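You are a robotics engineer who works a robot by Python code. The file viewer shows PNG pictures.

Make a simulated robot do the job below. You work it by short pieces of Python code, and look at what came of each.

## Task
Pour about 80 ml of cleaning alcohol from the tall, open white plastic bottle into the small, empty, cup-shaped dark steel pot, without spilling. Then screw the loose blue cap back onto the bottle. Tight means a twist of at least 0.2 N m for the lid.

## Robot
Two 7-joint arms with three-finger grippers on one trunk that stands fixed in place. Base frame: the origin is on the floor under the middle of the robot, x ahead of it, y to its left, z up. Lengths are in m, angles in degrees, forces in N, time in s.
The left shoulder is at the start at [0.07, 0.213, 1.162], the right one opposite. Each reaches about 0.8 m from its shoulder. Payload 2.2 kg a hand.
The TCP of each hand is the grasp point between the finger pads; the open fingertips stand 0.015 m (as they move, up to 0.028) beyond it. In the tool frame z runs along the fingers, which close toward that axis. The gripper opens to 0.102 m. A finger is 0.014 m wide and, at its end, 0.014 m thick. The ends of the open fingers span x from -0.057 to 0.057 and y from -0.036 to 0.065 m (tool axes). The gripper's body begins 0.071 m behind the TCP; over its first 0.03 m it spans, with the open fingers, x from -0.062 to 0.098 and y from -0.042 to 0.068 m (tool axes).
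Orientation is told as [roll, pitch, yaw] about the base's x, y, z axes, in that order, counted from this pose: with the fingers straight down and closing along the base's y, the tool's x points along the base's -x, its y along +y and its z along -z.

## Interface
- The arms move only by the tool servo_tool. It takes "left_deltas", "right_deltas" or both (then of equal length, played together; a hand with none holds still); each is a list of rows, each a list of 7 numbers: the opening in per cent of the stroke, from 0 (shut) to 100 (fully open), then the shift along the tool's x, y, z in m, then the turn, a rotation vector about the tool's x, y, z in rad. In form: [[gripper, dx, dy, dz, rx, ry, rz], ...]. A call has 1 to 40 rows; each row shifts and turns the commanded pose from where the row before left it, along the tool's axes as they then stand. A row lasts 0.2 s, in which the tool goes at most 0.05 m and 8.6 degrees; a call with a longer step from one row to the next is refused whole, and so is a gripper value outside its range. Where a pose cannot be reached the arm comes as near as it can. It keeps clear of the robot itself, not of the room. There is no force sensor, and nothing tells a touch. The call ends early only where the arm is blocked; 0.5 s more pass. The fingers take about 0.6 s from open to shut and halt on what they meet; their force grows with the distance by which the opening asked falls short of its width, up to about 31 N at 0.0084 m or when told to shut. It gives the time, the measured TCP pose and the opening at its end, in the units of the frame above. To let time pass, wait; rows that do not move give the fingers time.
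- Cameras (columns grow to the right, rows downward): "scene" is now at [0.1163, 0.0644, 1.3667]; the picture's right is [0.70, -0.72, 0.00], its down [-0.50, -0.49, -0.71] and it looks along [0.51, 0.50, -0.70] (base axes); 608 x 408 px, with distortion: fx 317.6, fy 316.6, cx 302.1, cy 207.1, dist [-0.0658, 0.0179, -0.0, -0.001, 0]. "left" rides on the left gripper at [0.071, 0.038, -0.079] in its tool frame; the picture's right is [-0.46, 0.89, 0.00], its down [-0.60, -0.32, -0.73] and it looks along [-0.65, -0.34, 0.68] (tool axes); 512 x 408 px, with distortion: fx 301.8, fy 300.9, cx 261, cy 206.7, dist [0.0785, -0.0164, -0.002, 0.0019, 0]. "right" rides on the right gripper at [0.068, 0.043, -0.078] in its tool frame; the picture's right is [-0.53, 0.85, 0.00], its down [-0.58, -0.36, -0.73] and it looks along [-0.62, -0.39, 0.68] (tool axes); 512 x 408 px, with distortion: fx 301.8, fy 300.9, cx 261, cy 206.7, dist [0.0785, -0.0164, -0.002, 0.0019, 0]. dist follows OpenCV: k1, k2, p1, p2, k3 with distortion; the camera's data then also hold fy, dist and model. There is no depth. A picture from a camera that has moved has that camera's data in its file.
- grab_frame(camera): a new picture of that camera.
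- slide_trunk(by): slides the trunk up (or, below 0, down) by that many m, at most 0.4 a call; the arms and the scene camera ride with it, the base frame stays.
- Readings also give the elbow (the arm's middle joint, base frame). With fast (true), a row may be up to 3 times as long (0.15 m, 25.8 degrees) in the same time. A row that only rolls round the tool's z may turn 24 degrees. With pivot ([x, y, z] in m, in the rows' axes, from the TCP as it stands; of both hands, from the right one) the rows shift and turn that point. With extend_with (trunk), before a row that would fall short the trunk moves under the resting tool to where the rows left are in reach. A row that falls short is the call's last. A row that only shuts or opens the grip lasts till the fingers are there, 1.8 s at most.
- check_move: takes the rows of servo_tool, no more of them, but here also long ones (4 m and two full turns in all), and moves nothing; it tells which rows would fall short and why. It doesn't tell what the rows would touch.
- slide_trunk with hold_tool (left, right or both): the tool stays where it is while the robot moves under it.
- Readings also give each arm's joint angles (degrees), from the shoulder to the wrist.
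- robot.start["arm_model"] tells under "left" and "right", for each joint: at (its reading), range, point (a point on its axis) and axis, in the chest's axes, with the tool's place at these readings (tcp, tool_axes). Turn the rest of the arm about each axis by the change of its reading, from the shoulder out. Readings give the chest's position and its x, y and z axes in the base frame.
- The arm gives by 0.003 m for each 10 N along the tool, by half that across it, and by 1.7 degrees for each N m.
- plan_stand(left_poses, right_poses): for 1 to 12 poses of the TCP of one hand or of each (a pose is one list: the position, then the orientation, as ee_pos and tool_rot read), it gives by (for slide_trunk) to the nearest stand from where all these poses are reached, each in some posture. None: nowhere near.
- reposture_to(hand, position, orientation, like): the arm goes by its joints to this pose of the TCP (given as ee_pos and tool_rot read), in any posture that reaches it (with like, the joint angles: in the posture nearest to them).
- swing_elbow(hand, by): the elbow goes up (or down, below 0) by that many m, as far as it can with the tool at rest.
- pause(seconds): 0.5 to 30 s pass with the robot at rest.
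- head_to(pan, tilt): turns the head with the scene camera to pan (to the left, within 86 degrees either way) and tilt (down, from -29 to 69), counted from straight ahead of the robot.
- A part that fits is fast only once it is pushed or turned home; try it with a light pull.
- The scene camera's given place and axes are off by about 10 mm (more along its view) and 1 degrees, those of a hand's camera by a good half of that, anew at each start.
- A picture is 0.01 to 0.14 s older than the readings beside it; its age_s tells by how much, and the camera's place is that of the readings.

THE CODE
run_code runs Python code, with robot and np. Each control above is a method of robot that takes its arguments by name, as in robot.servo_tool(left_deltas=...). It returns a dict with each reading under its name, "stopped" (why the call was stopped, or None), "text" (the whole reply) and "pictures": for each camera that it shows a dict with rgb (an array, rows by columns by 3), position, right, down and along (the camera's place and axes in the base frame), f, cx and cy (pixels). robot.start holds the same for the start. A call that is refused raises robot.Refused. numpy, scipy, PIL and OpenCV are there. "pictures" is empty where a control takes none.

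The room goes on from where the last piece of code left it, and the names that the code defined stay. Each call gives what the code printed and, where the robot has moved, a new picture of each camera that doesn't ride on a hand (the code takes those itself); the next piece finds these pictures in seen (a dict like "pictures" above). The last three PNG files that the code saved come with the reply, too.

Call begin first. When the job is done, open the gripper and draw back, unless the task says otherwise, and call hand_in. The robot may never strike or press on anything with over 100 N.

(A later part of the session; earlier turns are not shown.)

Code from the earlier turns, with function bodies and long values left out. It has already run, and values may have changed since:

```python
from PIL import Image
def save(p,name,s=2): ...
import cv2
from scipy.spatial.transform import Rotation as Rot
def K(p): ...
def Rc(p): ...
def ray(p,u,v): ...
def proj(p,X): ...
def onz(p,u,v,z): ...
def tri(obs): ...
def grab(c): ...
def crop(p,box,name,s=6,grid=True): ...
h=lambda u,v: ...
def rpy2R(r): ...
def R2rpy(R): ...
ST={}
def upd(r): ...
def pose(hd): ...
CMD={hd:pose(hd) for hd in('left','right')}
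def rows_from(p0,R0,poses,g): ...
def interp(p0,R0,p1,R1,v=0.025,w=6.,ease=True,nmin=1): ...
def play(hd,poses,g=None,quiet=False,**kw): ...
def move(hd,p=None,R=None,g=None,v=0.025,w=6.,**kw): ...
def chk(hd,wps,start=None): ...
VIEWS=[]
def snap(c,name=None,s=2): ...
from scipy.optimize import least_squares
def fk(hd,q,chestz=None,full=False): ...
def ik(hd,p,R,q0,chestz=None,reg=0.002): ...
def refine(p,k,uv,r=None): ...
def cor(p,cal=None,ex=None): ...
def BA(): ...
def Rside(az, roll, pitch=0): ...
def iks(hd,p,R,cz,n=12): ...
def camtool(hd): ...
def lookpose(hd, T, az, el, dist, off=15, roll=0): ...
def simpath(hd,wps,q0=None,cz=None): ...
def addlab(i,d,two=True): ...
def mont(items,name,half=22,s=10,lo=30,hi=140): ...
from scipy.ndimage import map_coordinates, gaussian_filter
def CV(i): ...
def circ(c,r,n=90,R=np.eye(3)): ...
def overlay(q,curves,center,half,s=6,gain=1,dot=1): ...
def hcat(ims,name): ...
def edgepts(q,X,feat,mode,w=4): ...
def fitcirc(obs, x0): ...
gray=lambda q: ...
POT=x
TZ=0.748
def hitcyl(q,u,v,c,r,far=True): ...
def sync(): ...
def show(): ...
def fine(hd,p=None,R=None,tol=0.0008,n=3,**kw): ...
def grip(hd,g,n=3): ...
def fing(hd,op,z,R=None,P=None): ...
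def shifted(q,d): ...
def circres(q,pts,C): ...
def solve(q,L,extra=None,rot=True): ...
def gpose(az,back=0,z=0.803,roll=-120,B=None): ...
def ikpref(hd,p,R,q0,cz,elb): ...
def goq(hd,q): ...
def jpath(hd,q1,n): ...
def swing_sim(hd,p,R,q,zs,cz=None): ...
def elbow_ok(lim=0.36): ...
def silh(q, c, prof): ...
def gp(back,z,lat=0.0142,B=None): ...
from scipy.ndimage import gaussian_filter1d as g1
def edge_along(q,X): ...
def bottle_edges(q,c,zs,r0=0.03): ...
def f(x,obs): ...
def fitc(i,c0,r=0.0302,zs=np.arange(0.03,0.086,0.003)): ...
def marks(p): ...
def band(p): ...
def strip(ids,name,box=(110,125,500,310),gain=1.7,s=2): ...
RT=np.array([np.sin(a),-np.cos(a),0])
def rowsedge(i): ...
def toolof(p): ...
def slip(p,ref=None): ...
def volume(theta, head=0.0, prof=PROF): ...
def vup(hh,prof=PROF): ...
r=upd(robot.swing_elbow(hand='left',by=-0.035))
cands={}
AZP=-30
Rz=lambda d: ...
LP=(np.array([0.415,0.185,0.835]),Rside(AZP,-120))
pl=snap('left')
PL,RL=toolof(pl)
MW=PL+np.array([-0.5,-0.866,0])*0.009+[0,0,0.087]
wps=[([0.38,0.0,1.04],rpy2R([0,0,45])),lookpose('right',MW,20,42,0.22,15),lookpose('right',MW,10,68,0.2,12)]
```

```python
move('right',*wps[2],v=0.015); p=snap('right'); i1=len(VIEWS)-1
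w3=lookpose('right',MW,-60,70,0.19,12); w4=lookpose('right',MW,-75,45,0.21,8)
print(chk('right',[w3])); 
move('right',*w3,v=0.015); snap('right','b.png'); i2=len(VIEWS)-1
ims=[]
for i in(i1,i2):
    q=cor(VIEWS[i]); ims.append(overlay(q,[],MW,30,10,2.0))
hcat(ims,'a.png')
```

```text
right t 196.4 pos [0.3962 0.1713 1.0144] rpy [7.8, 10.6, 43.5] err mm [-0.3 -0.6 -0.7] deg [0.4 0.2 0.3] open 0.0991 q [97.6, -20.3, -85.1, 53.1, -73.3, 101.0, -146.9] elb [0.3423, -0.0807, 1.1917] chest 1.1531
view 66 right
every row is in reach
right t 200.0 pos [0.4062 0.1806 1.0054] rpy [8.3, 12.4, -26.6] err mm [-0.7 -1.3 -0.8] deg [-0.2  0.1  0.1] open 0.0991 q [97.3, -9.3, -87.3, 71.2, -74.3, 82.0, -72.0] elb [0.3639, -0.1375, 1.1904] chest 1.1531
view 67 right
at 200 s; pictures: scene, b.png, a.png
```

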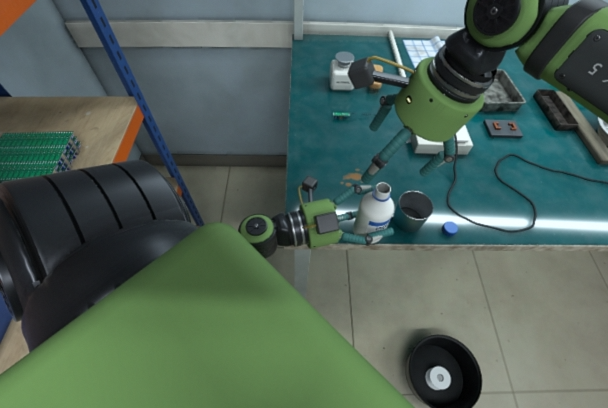

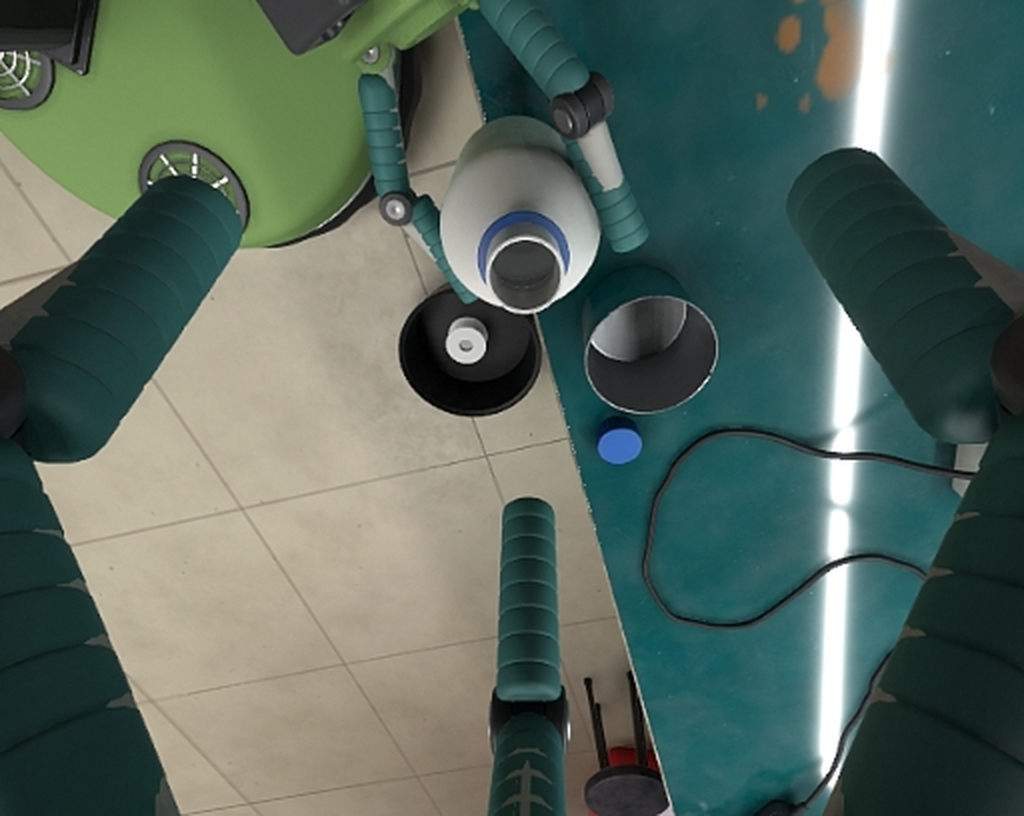

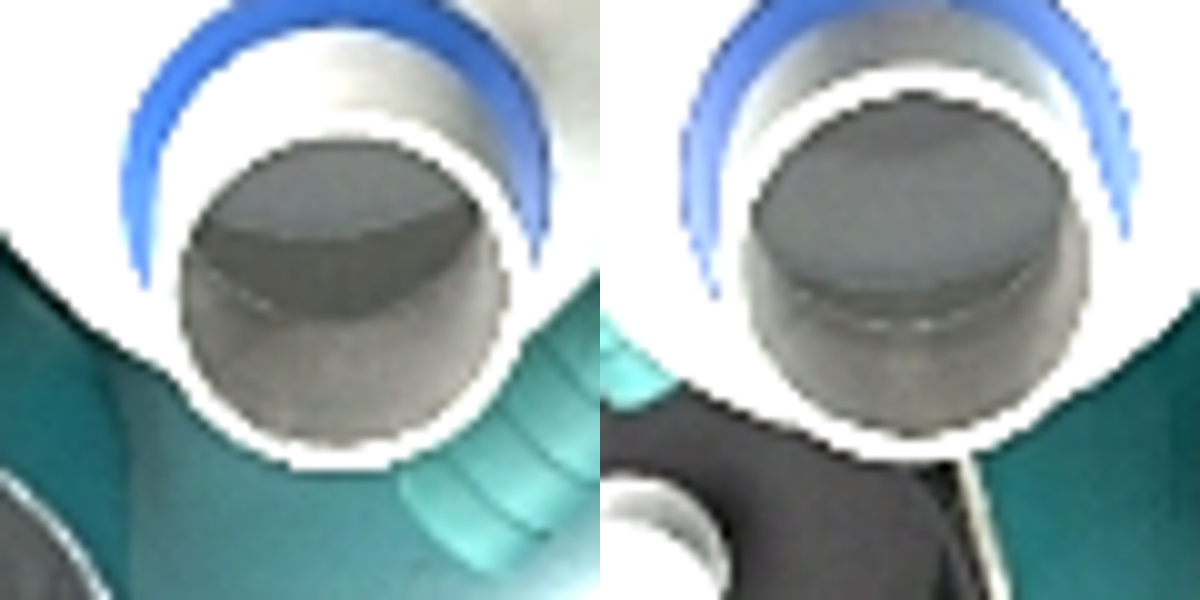

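```python
def frame(a):
    a=a/np.linalg.norm(a); x=np.cross([0,1,0.] if abs(a[1])<.9 else [1.,0,0],a); x/=np.linalg.norm(x); return np.array([x,np.cross(a,x),a]).T
def sil_pts(q,M,a,depths,r0=0.030,w=0.004,sides=(1,-1)):
    out=[]
    for dz in depths:
        C=M-a*dz; d=q['position']-C; d=d-a*(d@a); D=np.linalg.norm(d); e1=d/D; e2=np.cross(a,e1)
        for s in sides:
            rr=np.arange(r0-w,r0+w,0.0001); b=np.arccos(rr/D)
            X=C+rr[:,None]*(np.outer(np.cos(b),e1)+s*np.outer(np.sin(b),e2)); P,g=edge_along(q,X)
            if 3<P[1]<404 and 3<P[0]<508: out.append(P)
    return out
def fitbottle(ids,M,a,sil,it=3,rm=0.0107,verbose=True,fixr=False,fixa=False):
    qs=[cor(VIEWS[i]) for i in ids]; E=np.zeros((len(ids),3)); rb=0.030
    for k in range(it):
        obs=[]
        for j,(i,q) in enumerate(zip(ids,qs)):
            q2=shifted(q,E[j]); P,sc=edgepts(q2,circ(M,rm,60,frame(a)),gray(q2),'ridge',6 if k==0 else 2.5); keep=sc>np.percentile(sc,25)
            S=sil_pts(q2,M,a,sil.get(i,[]),w=0.005 if k==0 else 0.002)
            obs.append((np.array([ray(q,*p)[1] for p in P[keep]]),np.array([ray(q,*p)[1] for p in S]).reshape(-1,3)))
        F=frame(a)
        def res(x):
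            M_=x[:3]; a_=F@np.array([x[3],x[4],1]); a_/=np.linalg.norm(a_); r=[]
            for j,(q,(D,S)) in enumerate(zip(qs,obs)):
                o=q['position']+x[7+3*j:10+3*j]; X=o+D*(((M_-o)@a_)/(D@a_))[:,None]; r+=list((np.linalg.norm(X-M_,axis=1)-x[5])/0.0003)
                if len(S): n=np.cross(S,a_); n/=np.linalg.norm(n,axis=1)[:,None]; r+=list((np.abs(n@(M_-o))-x[6])/0.0003)
            r+=list(x[7:]/0.0002)+[(x[6]-0.030)/0.0002,(x[5]-rm)/(0.00002 if fixr else 0.001)]+list(x[3:5]/(1e-5 if fixa else 1))
            return np.array(r)
        s=least_squares(res,np.r_[M,0,0,rm,rb,E.ravel()],loss='soft_l1',x_scale=0.001); x=s.x
        M=x[:3]; a=F@np.array([x[3],x[4],1]); a/=np.linalg.norm(a); rb=x[6]; E=x[7:].reshape(-1,3)
        if not fixr: rm=x[5]
    if verbose: print('M',M.round(4),'a',a.round(4),'rm',round(rm,5),'rb',round(rb,5),'med',np.median(np.abs(s.fun)).round(2),(E*1000).round(1).tolist())
    return M,a,[shifted(q,e) for q,e in zip(qs,E)]
M,ax,qs=fitbottle([65,66,67],MW,np.array([0.02,0.035,1.])/1.0008,{65:np.arange(0.055,0.11,0.003),66:np.arange(0.06,0.125,0.003),67:np.arange(0.07,0.125,0.003)})
hcat([overlay(q,[circ(M-ax*d,r,40,frame(ax)) for d,r in[(0,0.0107),(0.016,0.0143),(0.05,0.03),(0.134,0.03)]],M-ax*0.04,70,4,1.2) for q in qs],'a.png')
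print('in left tool: mouth',(RL.T@(M-PL)).round(4),'axis',(RL.T@ax).round(4), 'vs up',(RL.T@[0,0,1]).round(4))
def level(q,u,v,M,a,r=0.0289):
    F=frame(a); o,d=ray(q,u,v); o2=F.T@(o-M); d2=F.T@d; A=d2[:2]@d2[:2]; b=o2[:2]@d2[:2]; c=o2[:2]@o2[:2]-r*r; t=(-b+np.sqrt(b*b-A*c))/A
    X=o+d*t; return 0.138-(M[2]-X[2])/a[2]
for j,(mx,my) in[(1,(310,241)),(2,(310,292))]:
    u,v=proj(cor(VIEWS[65+j]),MW)[0]; print('level',level(qs[j],int(u)-30+mx/10-.5,int(v)-30+my/10-.5,M,ax))
u,v=proj(cor(VIEWS[67]),MW)[0]; print('bottom',level(qs[2],int(u)-30+28-.5,int(v)-30+16-.5,M,ax,0.0265))
```

```text
M [0.4111 0.176  0.9199] a [0.0493 0.0369 0.9981] rm 0.01154 rb 0.02947 med 0.52 [[1.0, 0.0, -1.8], [-0.1, -0.9, -0.0], [-0.2, 0.5, 2.7]]
in left tool: mouth [-0.0498  0.0695 -0.0004] axis [-0.4534  0.8908  0.0288] vs up [-0.5033  0.8641  0.0045]
level 0.0626881980241235
level 0.05867678090553845
bottom 0.02720554331491816
at 200 s; pictures: a.png
```

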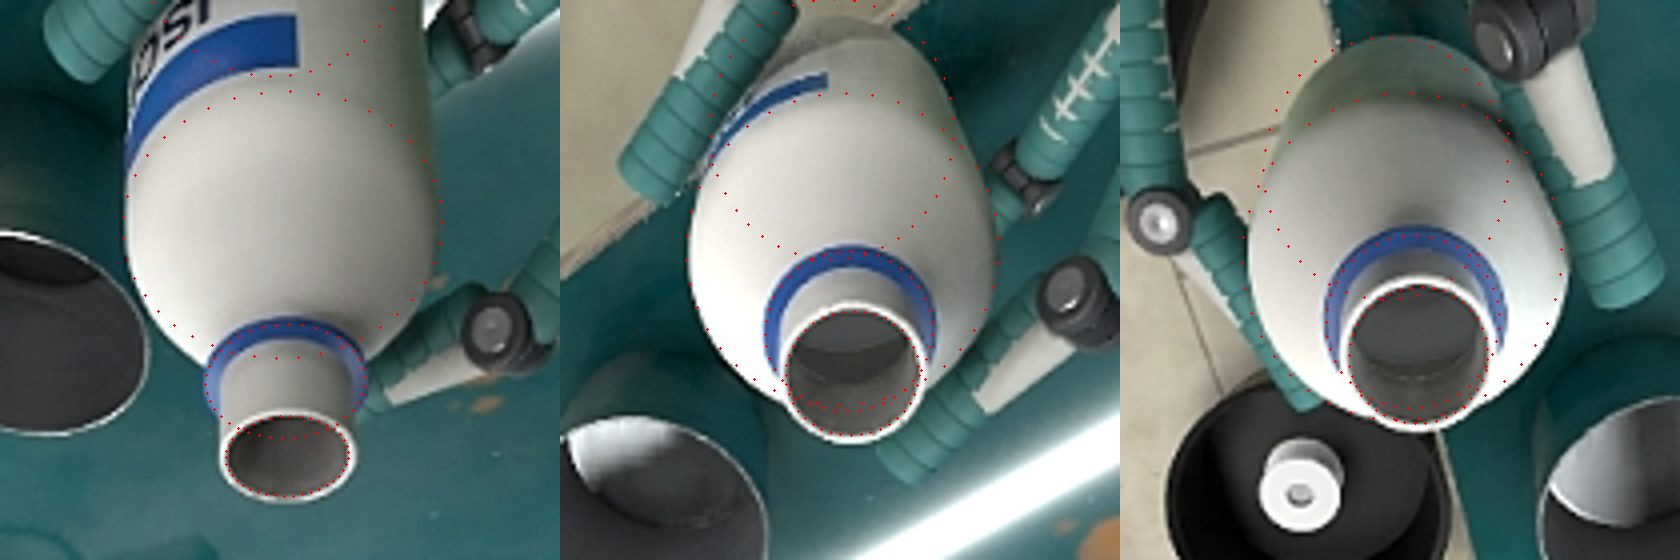

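```python
OUT=np.array([(0.0,0.026),(0.0015,0.0285),(0.004,0.0298),(0.008,0.030),(0.088,0.030),(0.092,0.0292),(0.095,0.028),(0.098,0.0264),(0.101,0.0243),(0.107,0.0198),(0.113,0.0155),(0.118,0.0122),(0.12,0.012),(0.138,0.012)])
def contour(q,M,a,out=OUT,step=3):
    F=frame(a); z=np.unique(np.r_[out[:,0],np.linspace(0,0.138,70)]); r=np.interp(z,out[:,0],out[:,1]); ph=np.linspace(0,2*np.pi,180,endpoint=False)
    L=np.stack([np.outer(r,np.cos(ph)),np.outer(r,np.sin(ph)),np.repeat((z-0.138)[:,None],180,1)],-1)
    X=M+L@F.T; P=proj(q,X.reshape(-1,3)).reshape(len(z),180,2); S=4
    m=np.zeros((408*S,512*S),np.uint8); Pc=np.clip(P,-2000,2000)
    for k in range(len(z)-1): cv2.fillConvexPoly(m,cv2.convexHull(np.round((np.r_[Pc[k],Pc[k+1]]+.5)*S-.5).astype(np.int32)),1)
    c=max(cv2.findContours(m,cv2.RETR_EXTERNAL,cv2.CHAIN_APPROX_NONE)[0],key=len)[:,0].astype(float); c=(c+.5)/S-.5
    cs=g1(c,8,axis=0,mode='wrap'); T=np.gradient(cs,axis=0); N=np.c_[-T[:,1],T[:,0]]; N/=np.linalg.norm(N,axis=1)[:,None]+1e-9
    if ((cs-cs.mean(0))*N).sum()<0: N=-N
    cs,N=cs[::step*S],N[::step*S]; Pf=P.reshape(-1,2); Lf=L.reshape(-1,3); Ls=[];Ns=[]
    for p,n in zip(cs,N):
        if not(6<p[0]<505 and 6<p[1]<401): continue
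        d=Pf-p; dn=d@n; dt=np.abs(d@[n[1],-n[0]]); sc=np.where((dt<2.5)&(np.abs(dn)<3),dn-0.1*dt,-99); k=np.argmax(sc)
        if sc[k]>-99: Ls.append(Lf[k]); Ns.append(n)
    return np.array(Ls),np.array(Ns)
def search(q,P,N,w):
    img=q['rgb'].astype(float); t=np.arange(-w-1.5,w+1.51,.1); o=[];sc=[]
    for p,n in zip(P,N):
        pts=p+np.outer(t,n); pr=np.array([map_coordinates(img[...,ch],[pts[:,1],pts[:,0]],order=1,mode='nearest') for ch in range(3)])
        g=np.linalg.norm(g1(pr,6,axis=1,order=1),axis=0)*10; k=np.argmax(g[15:-15])+15; o.append(pts[k]); sc.append(g[k])
    return np.array(o),np.array(sc)
def track(qs,M,a,ws=(4,3,2,1.5),sE=0.0006,ring=True,mask=None,verbose=True,zmax=0.115):
    E=np.zeros((len(qs),3))
    for w in ws:
        F=frame(a); obs=[]
        for j,q in enumerate(qs):
            q2=shifted(q,E[j]); L,N=contour(q2,M,a); k=L[:,2]<zmax-0.138; L,N=L[k],N[k]
            P0=proj(q2,M+L@F.T)
            if mask is not None: k=mask(P0); L,N,P0=L[k],N[k],P0[k]
            P,sc=search(q2,P0,N,w); k=sc>12; L,N,P=L[k],N[k],P[k]
            if ring and (q['position']-M)@a>0.02:
                Lr=circ([0,0,0],0.0113,50); P0=proj(q2,M+Lr@F.T); Pr,sc=edgepts(q2,M+Lr@F.T,gray(q2),'ridge',w+.7); Nr=np.roll(P0,-1,0)-np.roll(P0,1,0); Nr=np.c_[Nr[:,1],-Nr[:,0]]; Nr/=np.linalg.norm(Nr,axis=1)[:,None]
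                k=sc>np.percentile(sc,20); L,N,P=np.r_[L,Lr[k]],np.r_[N,Nr[k]],np.r_[P,Pr[k]]
            obs.append((L,N,P))
        def res(x,raw=False):
            R=F@Rot.from_rotvec([x[3],x[4],0]).as_matrix(); r=[]
            for j,(q,(L,N,P)) in enumerate(zip(qs,obs)):
                r.append(((proj(shifted(q,x[5+3*j:8+3*j]),x[:3]+L@R.T)-P)*N).sum(1))
            r=np.concatenate(r)
            if raw: return r
            return np.r_[np.sign(r)*np.sqrt(np.log1p((r/.5)**2))*.5,x[5:]/sE]
        s=least_squares(res,np.r_[M,0,0,E.ravel()],x_scale=.001); x=s.x; M=x[:3]; a=(F@Rot.from_rotvec([x[3],x[4],0]).as_matrix())[:,2]; E=x[5:].reshape(-1,3)
    if verbose: print('M',M.round(4),'a',a.round(4),'n',len(res(x,True)),'med px',np.median(np.abs(res(x,True))).round(2),(E*1000).round(1).tolist())
    return M,a,[shifted(q,e) for q,e in zip(qs,E)]
def showfit(qs,M,a,name,half=70,s=4,center=None):
    hcat([overlay(q,[M+contour(q,M,a)[0]@frame(a).T,circ(M,0.0113,30,frame(a))],M-a*0.04 if center is None else center,half,s,1.2) for q in qs],name)
M,ax,qs=track([cor(VIEWS[i]) for i in(65,66,67)],np.array([0.4111,0.176,0.9199]),np.array([0.025,0.037,1.])/1.001)
showfit(qs,M,ax,'a.png')
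print('in left tool: mouth',(RL.T@(M-PL)).round(4),'axis',(RL.T@ax).round(4), 'vs up',(RL.T@[0,0,1]).round(4))
for j,(mx,my) in[(1,(310,241)),(2,(310,292))]:
    u,v=proj(cor(VIEWS[65+j]),MW)[0]; print('level',level(qs[j],int(u)-30+mx/10-.5,int(v)-30+my/10-.5,M,ax))
u,v=proj(cor(VIEWS[67]),MW)[0]; print('bottom',level(qs[2],int(u)-30+28-.5,int(v)-30+16-.5,M,ax,0.0265))
```

```text
M [0.4111 0.1765 0.9201] a [0.0271 0.0251 0.9993] n 314 med px 0.21 [[-0.2, 0.2, -0.4], [-0.1, -0.2, 0.2], [0.3, 0.1, 0.2]]
in left tool: mouth [-0.0495  0.0698 -0.0007] axis [-0.4725  0.8812  0.0154] vs up [-0.5033  0.8641  0.0045]
level 0.05850667955492253
level 0.05847927186925436
bottom 0.027447382062917358
at 200 s; pictures: a.png
```

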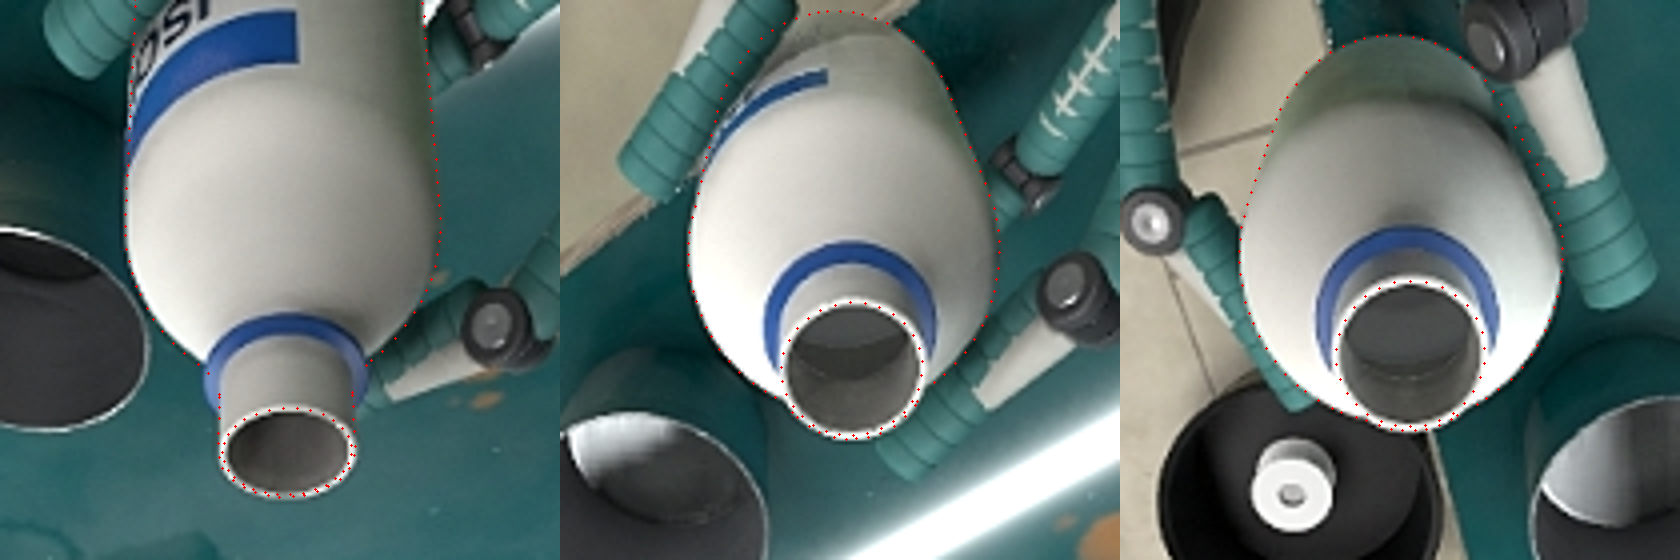

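```python
MT=RL.T@(M-PL); AT=RL.T@ax
def align(u,v):
    c=np.cross(u,v); s=np.linalg.norm(c); return np.eye(3) if s<1e-9 else Rot.from_rotvec(c/s*np.arctan2(s,u@v)).as_matrix()
Rnom=Rside(AZP,-120); RUP=align(Rnom@AT,np.array([0,0,1.]))@Rnom
a=np.radians(AZP); FWP=np.array([np.cos(a),np.sin(a),0]); RTP=np.array([np.sin(a),-np.cos(a),0])
LIPT=MT+0.011*(RUP.T@RTP)
def pourpose(th,lip):
    R=Rot.from_rotvec(FWP*np.radians(th)).as_matrix()@RUP; return np.array(lip)-R@LIPT,R
def gripper_spheres(op):
    S=[]; r=op/2+0.008
    for ang in np.radians([90,210,330]):
        e=np.array([np.cos(ang),np.sin(ang),0]); zt=0.028-0.055*(1-np.sqrt(max(0,1-((r-0.023)/0.055)**2)))
        for z in np.linspace(zt-0.045,zt-0.005,6): S.append([*(e*r+[0,0,z]),0.007])
        kn=e*(r+0.007)+[0,0,zt-0.045]
        for t in np.linspace(0,1,7): S.append([*(kn*(1-t)+(e*0.03+[0,0,-0.071])*t),0.010])
    for z in(-0.08,-0.1,-0.12):
        for ang in np.linspace(0,2*np.pi,14,endpoint=False): S.append([0.033*np.cos(ang),0.033*np.sin(ang),z,0.012])
    for z in(-0.085,-0.105):
        for y in(-0.01,0.01): S.append([-0.055,y,z,0.015])
    S.append([0.077,0.042,-0.087,0.023]); S.append([0.055,0.03,-0.1,0.015])
    for z in(-0.15,-0.18): S.append([0,0,z,0.04])
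    S.append([0,0,-0.213,0.052]); return np.array(S)
def bottle_pts():
    F=frame(AT); z=np.linspace(0,0.138,30); r=np.interp(z,OUT[:,0],OUT[:,1]); r[np.abs(z-0.122)<0.003]=0.0145; ph=np.linspace(0,2*np.pi,24,endpoint=False)
    L=np.stack([np.outer(r,np.cos(ph)),np.outer(r,np.sin(ph)),np.repeat((z-0.138)[:,None],24,1)],-1).reshape(-1,3); return np.c_[MT+L@F.T,np.zeros(len(L))]
def world(S,P,R): return np.c_[P+S[:,:3]@R.T,S[:,3]]
def clr_pot(W):
    dr=np.maximum(np.hypot(W[:,0]-POT[0],W[:,1]-POT[1])-0.035,0); dz=np.maximum(W[:,2]-POT[2],0); return (np.hypot(dr,dz)-W[:,3]).min()
def clr_tab(W):
    on=(W[:,0]+W[:,1]>0.55)&(W[:,1]-W[:,0]<0.01); return (W[on,2]-W[on,3]-TZ).min() if on.any() else 1
def clr(W1,W2): return (np.linalg.norm(W1[:,None,:3]-W2[None,:,:3],axis=2)-W1[:,None,3]-W2[None,:,3]).min()
SL=np.r_[gripper_spheres(0.078),bottle_pts()]; SR=gripper_spheres(0.099)
LIP=np.array([POT[0],POT[1],POT[2]+0.019])-RTP*0.008
def lip_at(th):
    return LIP+np.array([0,0,np.interp(th,[0,30,55,70,78,100],[0.10,0.075,0.04,0.014,0,0])])-RTP*np.interp(th,[0,30,55,70,100],[0.085,0.04,0.008,0,0])
OBS=lookpose('right',POT[:3]-[0,0,0.015],20,55,0.26,15); print(OBS[0].round(3),R2rpy(OBS[1]).round(0))
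for th in(0,15,30,45,55,65,70,75,80,85,90,95):
    P,R=pourpose(th,lip_at(th)); W=world(SL,P,R); print(th,P.round(3),'pot',round(clr_pot(W),3),'table',round(clr_tab(W),3),'right',round(clr(W,world(SR,*OBS)),3))
wp=[([0.45,0.24,0.85],RUP)]+[pourpose(t,lip_at(t)) for t in(0,30,55,70,80,95)]
simpath('left',wp); print(chk('left',wp)); print(chk('right',[([0.41,0.1,1.02],[0,0,30]),OBS]))
```

```text
[0.448 0.114 0.934] [-1. -3. 53.]
0 [0.569 0.235 0.842] pot 0.033 table 0.038 right 0.084
15 [0.569 0.234 0.838] pot 0.023 table 0.03 right 0.069
30 [0.566 0.23  0.84 ] pot 0.022 table 0.027 right 0.051
45 [0.564 0.226 0.837] pot 0.025 table 0.025 right 0.049
55 [0.561 0.221 0.836] pot 0.019 table 0.027 right 0.046
65 [0.56  0.22  0.834] pot 0.011 table 0.026 right 0.054
70 [0.559 0.218 0.833] pot 0.008 table 0.023 right 0.06
75 [0.56  0.219 0.831] pot 0.006 table 0.021 right 0.067
80 [0.56  0.218 0.834] pot 0.005 table 0.021 right 0.067
85 [0.559 0.218 0.841] pot 0.008 table 0.027 right 0.062
90 [0.558 0.216 0.849] pot 0.011 table 0.033 right 0.057
95 [0.557 0.214 0.856] pot 0.013 table 0.039 right 0.052
[-21.  14.  15. 108. -71.  39.  28.] maxerr 0.0 elbow [-0.008  0.293  0.872] max y-x 0.303
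[  2.  15.   8.  86. -75.  38.  28.] maxerr 0.0 elbow [0.11  0.295 0.864] max y-x 0.268
[  2.  13.  10.  87. -78.  41.  -1.] maxerr 0.0 elbow [0.109 0.283 0.861] max y-x 0.181
[  1.  10.  11.  88. -80.  42. -26.] maxerr 0.0 elbow [0.104 0.273 0.858] max y-x 0.172
[  1.   9.  11.  88. -81.  42. -41.] maxerr 0.0 elbow [0.104 0.268 0.857] max y-x 0.166
[  1.   9.  12.  88. -82.  43. -50.] maxerr 0.0 elbow [0.104 0.267 0.857] max y-x 0.162
[  0.  10.  11.  94. -87.  41. -58.] maxerr 0.0 elbow [0.099 0.271 0.857] max y-x 0.172
every row is in reach
every row is in reach
at 200 s; pictures: scene
```

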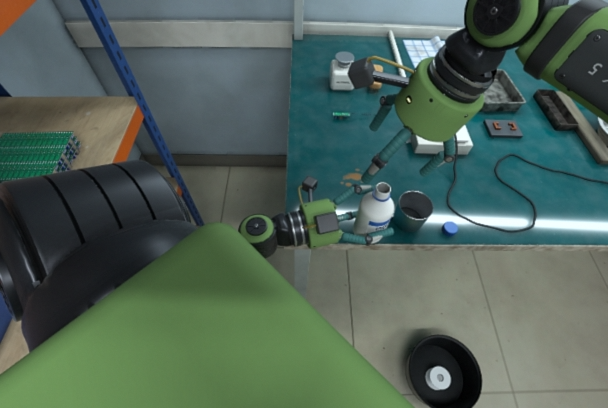

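```python
LIP=np.array([POT[0],POT[1],POT[2]+0.024])-RTP*0.008
move('right',[0.40,0.08,1.03],[0,0,30])
wps=[(np.array([0.45,0.245,0.848]),RUP),pourpose(0,lip_at(0))]
p0,R0_=CMD['left']
for w in wps:
    print('clear',min(clr_pot(world(SL,*x)) for x in interp(p0,R0_,*w,v=0.01))); p0,R0_=w
for w in wps: move('left',*w,v=0.01,w=2.5)
move('right',*OBS,v=0.015); snap('right','a.png'); IEMPTY=len(VIEWS)-1
TH=0
def tilt(th,rate,ease=True):
    global TH
    n=max(int(np.ceil(abs(th-TH)/rate/0.2)),1); t=np.arange(1,n+1)/n
    s=(1-np.cos(np.pi*t))/2 if ease else t
    play('left',[pourpose(x,lip_at(x)) for x in TH+(th-TH)*s]); TH=th
tilt(55,12); snap('right','b.png'); p=snap('left'); print(slip(p))
```

```text
right t 203.2 pos [0.4016 0.0796 1.0295] rpy [-0.2, 0.3, 30.1] err mm [ 1.6 -0.4 -0.5] deg [-0.3  0.2  0.1] open 0.0991 q [102.4, 2.3, -86.8, 89.9, -77.3, 93.9, -121.7] elb [0.3667, -0.1972, 1.2193] chest 1.1527
clear 0.04374541501218695
clear 0.029265558511451392
left t 205.5 pos [0.4505 0.2422 0.8484] rpy [91.2, -28.3, -120.5] err mm [ 0.5 -2.8  0.4] deg [-0.2 -0.1  0.1] open 0.0782 q [-20.9, 14.4, 14.9, 107.8, -70.3, 39.2, 27.6] elb [-0.0053, 0.2933, 0.8706] chest 1.1527
left t 209.1 pos [0.5692 0.232  0.8485] rpy [91.2, -28.3, -120.5] err mm [-0.  -3.2  1.1] deg [-0.2 -0.1  0.1] open 0.0782 q [2.0, 16.0, 6.3, 87.8, -74.7, 36.6, 29.6] elb [0.1083, 0.2993, 0.8632] chest 1.1531
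right t 211.7 pos [0.4469 0.1145 0.9328] rpy [-0.8, -2.4, 52.5] err mm [-1.1  0.4 -1.4] deg [ 0.   0.6 -0. ] open 0.0991 q [92.3, -4.4, -94.1, 77.1, -88.9, 84.7, -151.0] elb [0.3683, -0.1627, 1.1622] chest 1.1531
view 68 right
left t 216.9 pos [0.5603 0.2184 0.8429] rpy [90.8, 26.6, -120.3] err mm [-0.6 -2.3  1.6] deg [-0.3 -0.1  0.1] open 0.0782 q [0.9, 11.0, 9.8, 89.3, -80.6, 40.4, -24.3] elb [0.1034, 0.2751, 0.8566] chest 1.1528
view 69 right
view 70 left
(487.8, 487.5)
at 217 s; pictures: scene, a.png, b.png
```

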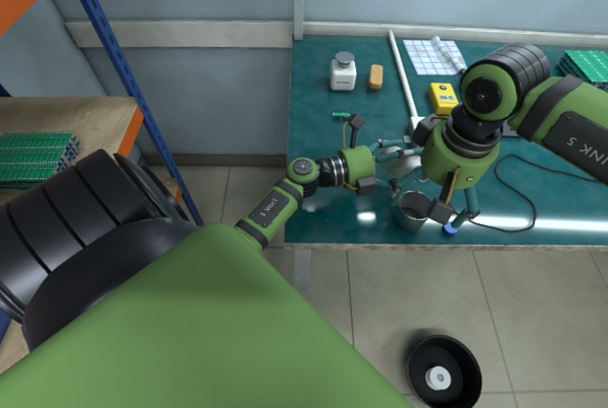

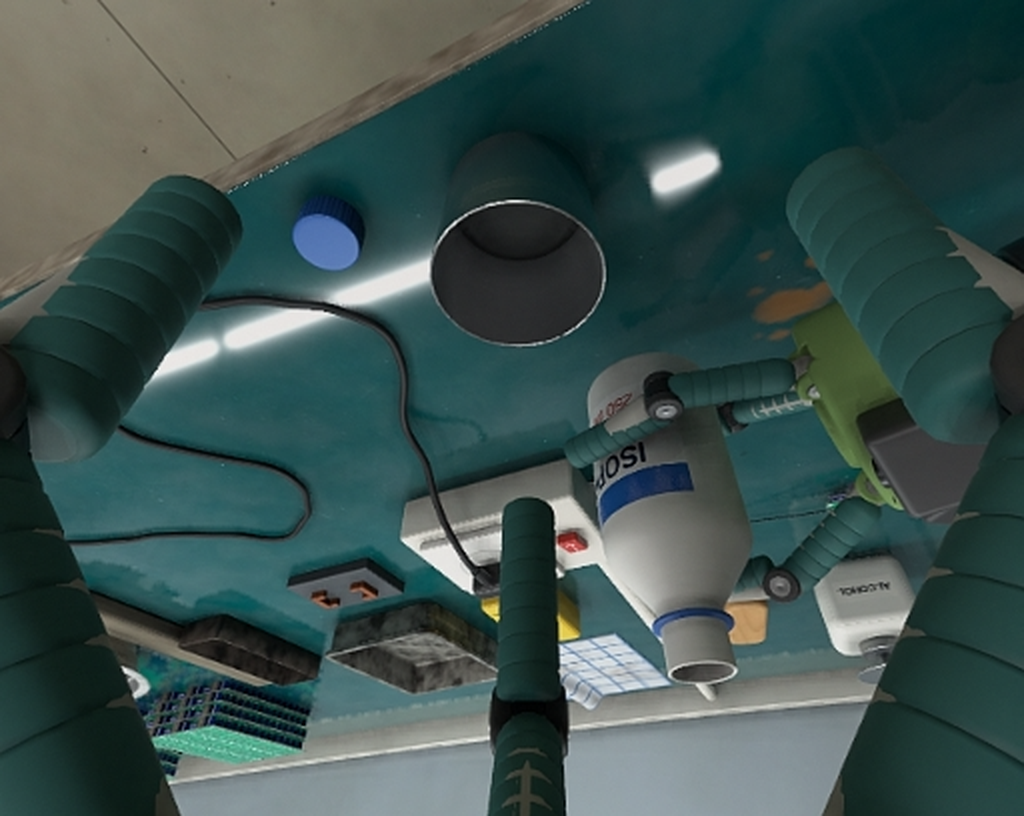

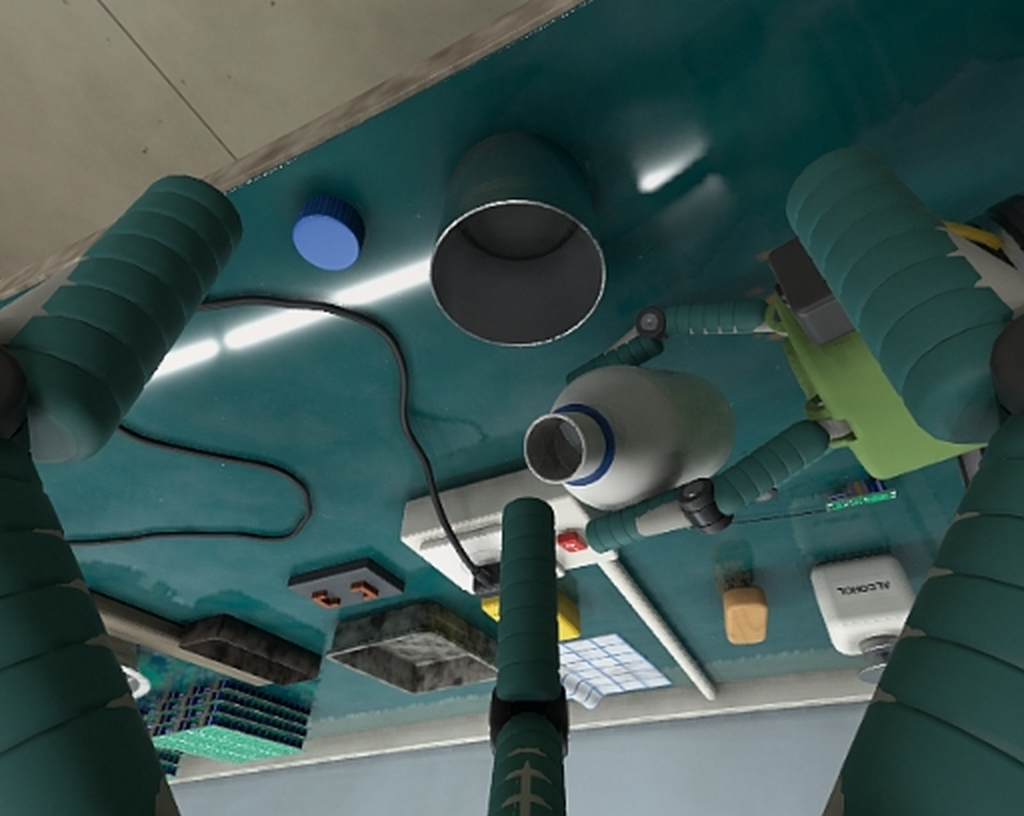

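```python
tilt(72,7); p=snap('right'); pl=snap('left'); print(slip(pl))
def potfit(q,verbose=True):
    # shift of the camera that puts the rim on the pot model
    d=np.zeros(3)
    for w in(4,2.5):
        q2=shifted(q,d); P,sc=edgepts(q2,circ(POT[:3],POT[3],90),gray(q2),'ridge',w); k=sc>np.percentile(sc,35); P=P[k]
        D=np.array([ray(q,*p)[1] for p in P])
        def f(d):
            o=q['position']+d; X=o+D*((POT[2]-o[2])/D[:,2])[:,None]; return np.r_[(np.hypot(X[:,0]-POT[0],X[:,1]-POT[1])-POT[3])/0.0003,d/0.0006]
        s=least_squares(f,d,loss='soft_l1',x_scale=.001); d=s.x
    if verbose: print('pot shift mm',(d*1000).round(1),np.median(abs(s.fun)).round(2))
    return shifted(q,d)
q=potfit(cor(p)); PLn,RLn=toolof(pl)
Mp,ap=PLn+RLn@MT,RLn@AT; print('pred',Mp.round(4),ap.round(4),np.degrees(np.arccos(ap[2])).round(2))
M2,a2,_=track([q],Mp,ap,sE=1e-5); print('tilt',np.degrees(np.arccos(a2[2])).round(2))
lip=PLn+RLn@LIPT; d=lip-POT[:3]; print('lip rel pot: along',round(d@RTP,4),'across',round(d@FWP,4),'up',round(d[2],4))
hcat([overlay(q,[Mp+contour(q,Mp,ap)[0]@frame(ap).T,circ(Mp,0.0113,30,frame(ap)),circ(POT[:3],POT[3],40),np.array([lip-[0,0,z] for z in np.arange(0,0.08,0.004)])],Mp,90,5,1.6)],'a.png')
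```

```text
left t 220.0 pos [0.562  0.2164 0.8373] rpy [90.7, 43.5, -120.2] err mm [ 2.4 -2.1  0.2] deg [-0.4 -0.1  0.2] open 0.0782 q [1.1, 10.0, 10.4, 88.6, -81.2, 41.2, -41.9] elb [0.1036, 0.2728, 0.856] chest 1.1528
view 71 right
view 72 left
(487.5, 487.5)
pot shift mm [ 0.4  0.8 -0.7] 0.35
pred [0.5168 0.1455 0.8535] [-0.4735 -0.8234  0.3128] 71.77
M [0.5147 0.1446 0.852 ] a [-0.479  -0.8186  0.317 ] n 89 med px 0.23 [[0.0, 0.0, 0.0]]
tilt 71.52
lip rel pot: along -0.0073 across 0.0015 up 0.0347
at 220 s; pictures: scene, a.png
```

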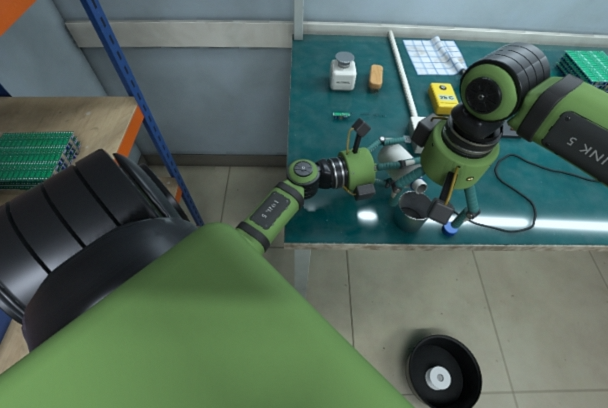

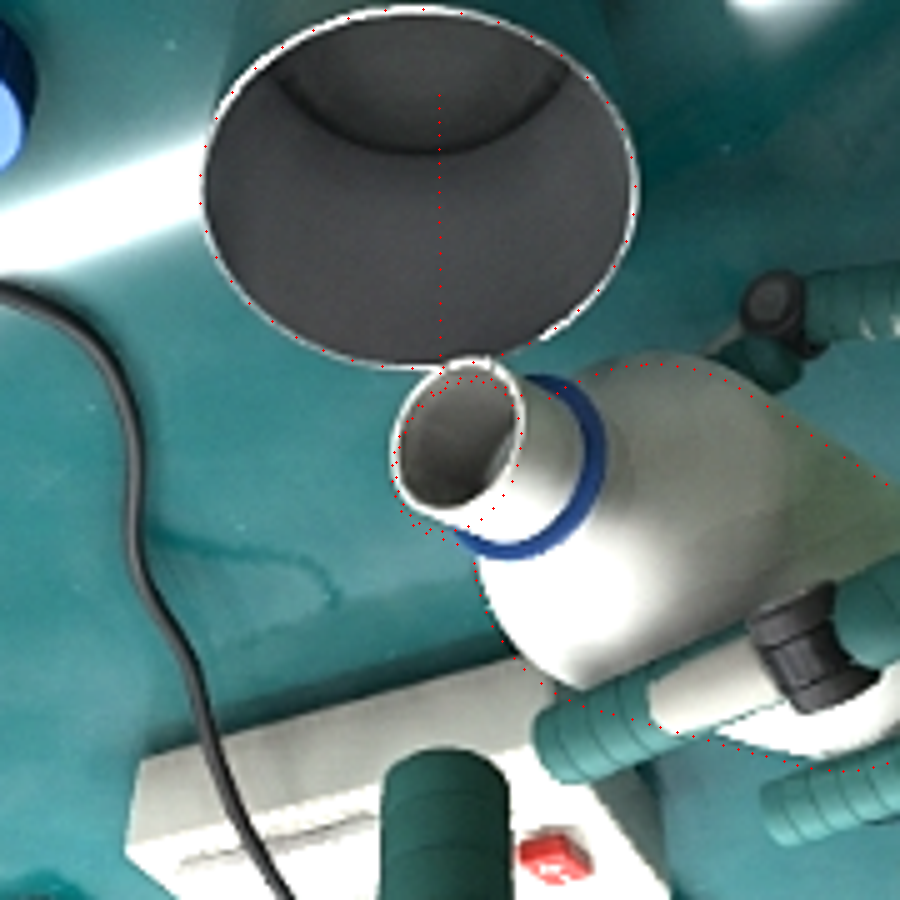

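```python
def potcrop(p,gain=2.2,s=4,box=(205,92,335,222)):
    a=np.clip(p['rgb'][box[1]:box[3],box[0]:box[2]].astype(float)*gain,0,255).astype(np.uint8)
    return Image.fromarray(a).resize(((box[2]-box[0])*s,(box[3]-box[1])*s),Image.BICUBIC)
tilt(79,4); ps=[snap('right')]
tilt(84,3); ps.append(snap('right'))
upd(robot.pause(seconds=1)); ps.append(snap('right'))
hcat([potcrop(p) for p in ps],'a.png')
upd(robot.pause(seconds=3)); ps=[snap('right')]
hcat([potcrop(p,s=7) for p in ps],'b.png')
```

```text
left t 222.2 pos [0.5617 0.2162 0.8373] rpy [90.5, 50.6, -120.3] err mm [ 2.1 -2.4 -0. ] deg [-0.3 -0.   0.2] open 0.0782 q [1.0, 9.9, 10.5, 88.8, -81.6, 41.3, -48.6] elb [0.1031, 0.2703, 0.8561] chest 1.1528
view 73 right
left t 224.6 pos [0.5608 0.2161 0.8458] rpy [90.5, 55.5, -120.5] err mm [ 1.6 -1.8  0.9] deg [-0.4 -0.  -0. ] open 0.0782 q [0.9, 10.5, 10.0, 90.6, -83.2, 40.6, -50.8] elb [0.1042, 0.2732, 0.8575] chest 1.1528
view 74 right
view 75 right
view 76 right
at 230 s; pictures: scene, a.png, b.png
```

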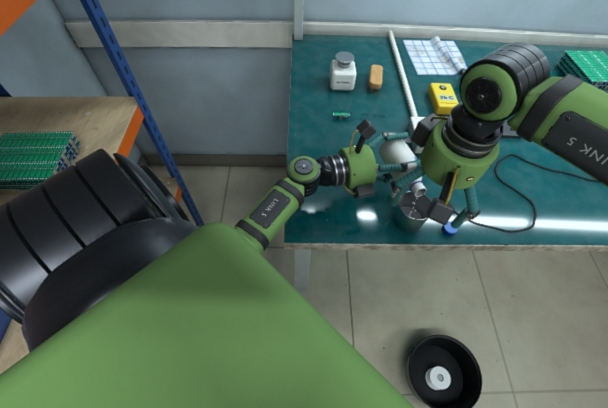

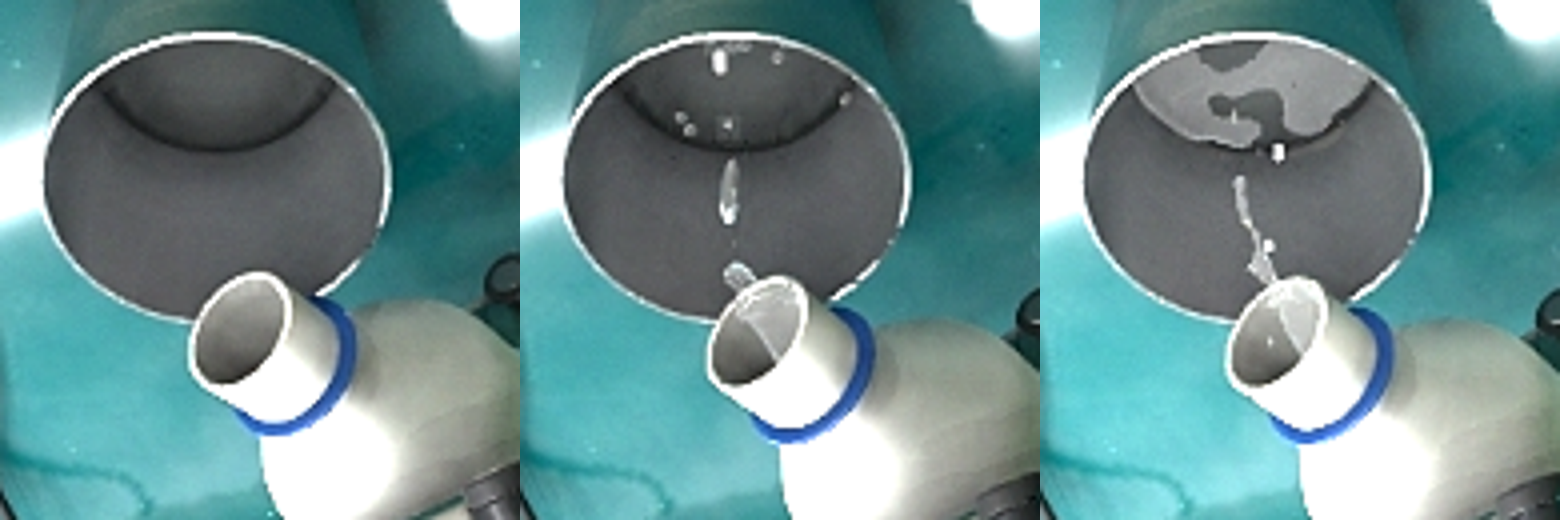

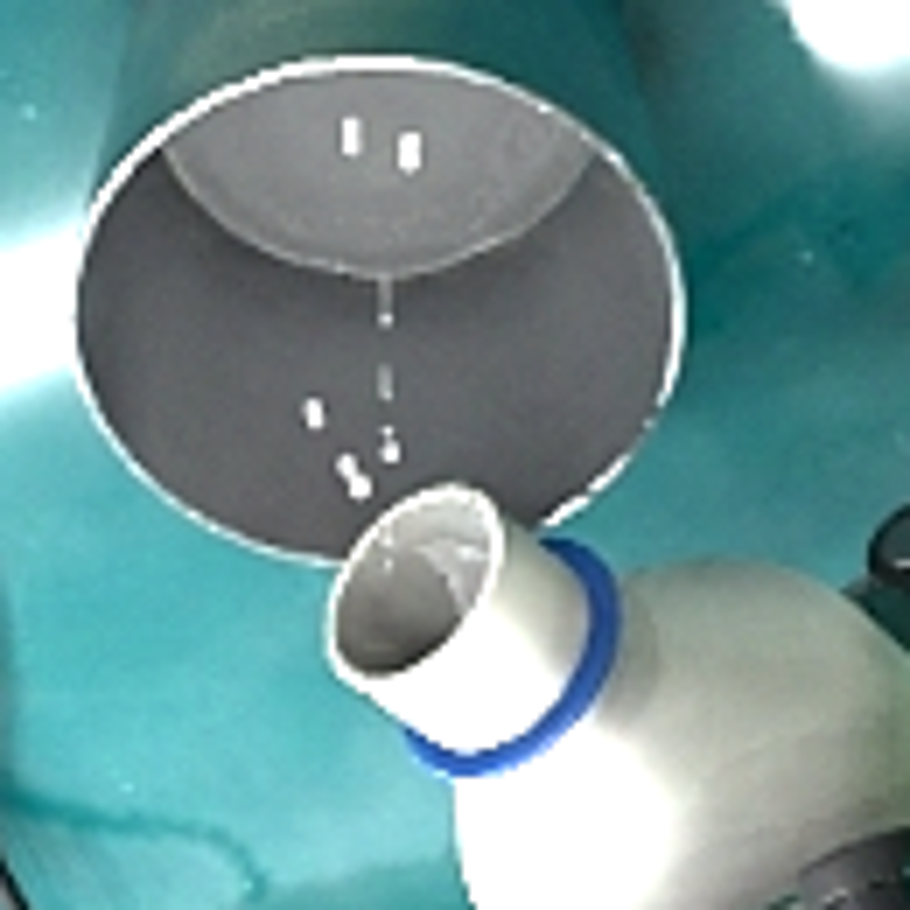

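```python
_lip_old=lip_at
def lip_at(th): return _lip_old(th)-np.array([0,0,np.interp(th,[84,88,100],[0,0.005,0.006])])-RTP*np.interp(th,[84,88],[0,0.001])
tilt(88,2.2); ps=[snap('right')]
upd(robot.pause(seconds=1.5)); ps.append(snap('right'))
upd(robot.pause(seconds=3)); ps.append(snap('right'))
hcat([potcrop(p) for p in ps],'a.png')
upd(robot.pause(seconds=5)); p=snap('right'); I88=len(VIEWS)-1
hcat([potcrop(p,s=7)],'b.png'); save(p,'c.png')
```

```text
left t 235.3 pos [0.5609 0.2162 0.8473] rpy [90.5, 59.6, -120.3] err mm [ 1.7 -1.6  1.4] deg [-0.3 -0.1  0.2] open 0.0782 q [0.8, 10.6, 10.1, 90.9, -83.4, 40.7, -54.5] elb [0.1009, 0.2721, 0.8556] chest 1.1528
view 77 right
view 78 right
view 79 right
view 80 right
at 246 s; pictures: scene, a.png, b.png, c.png
```

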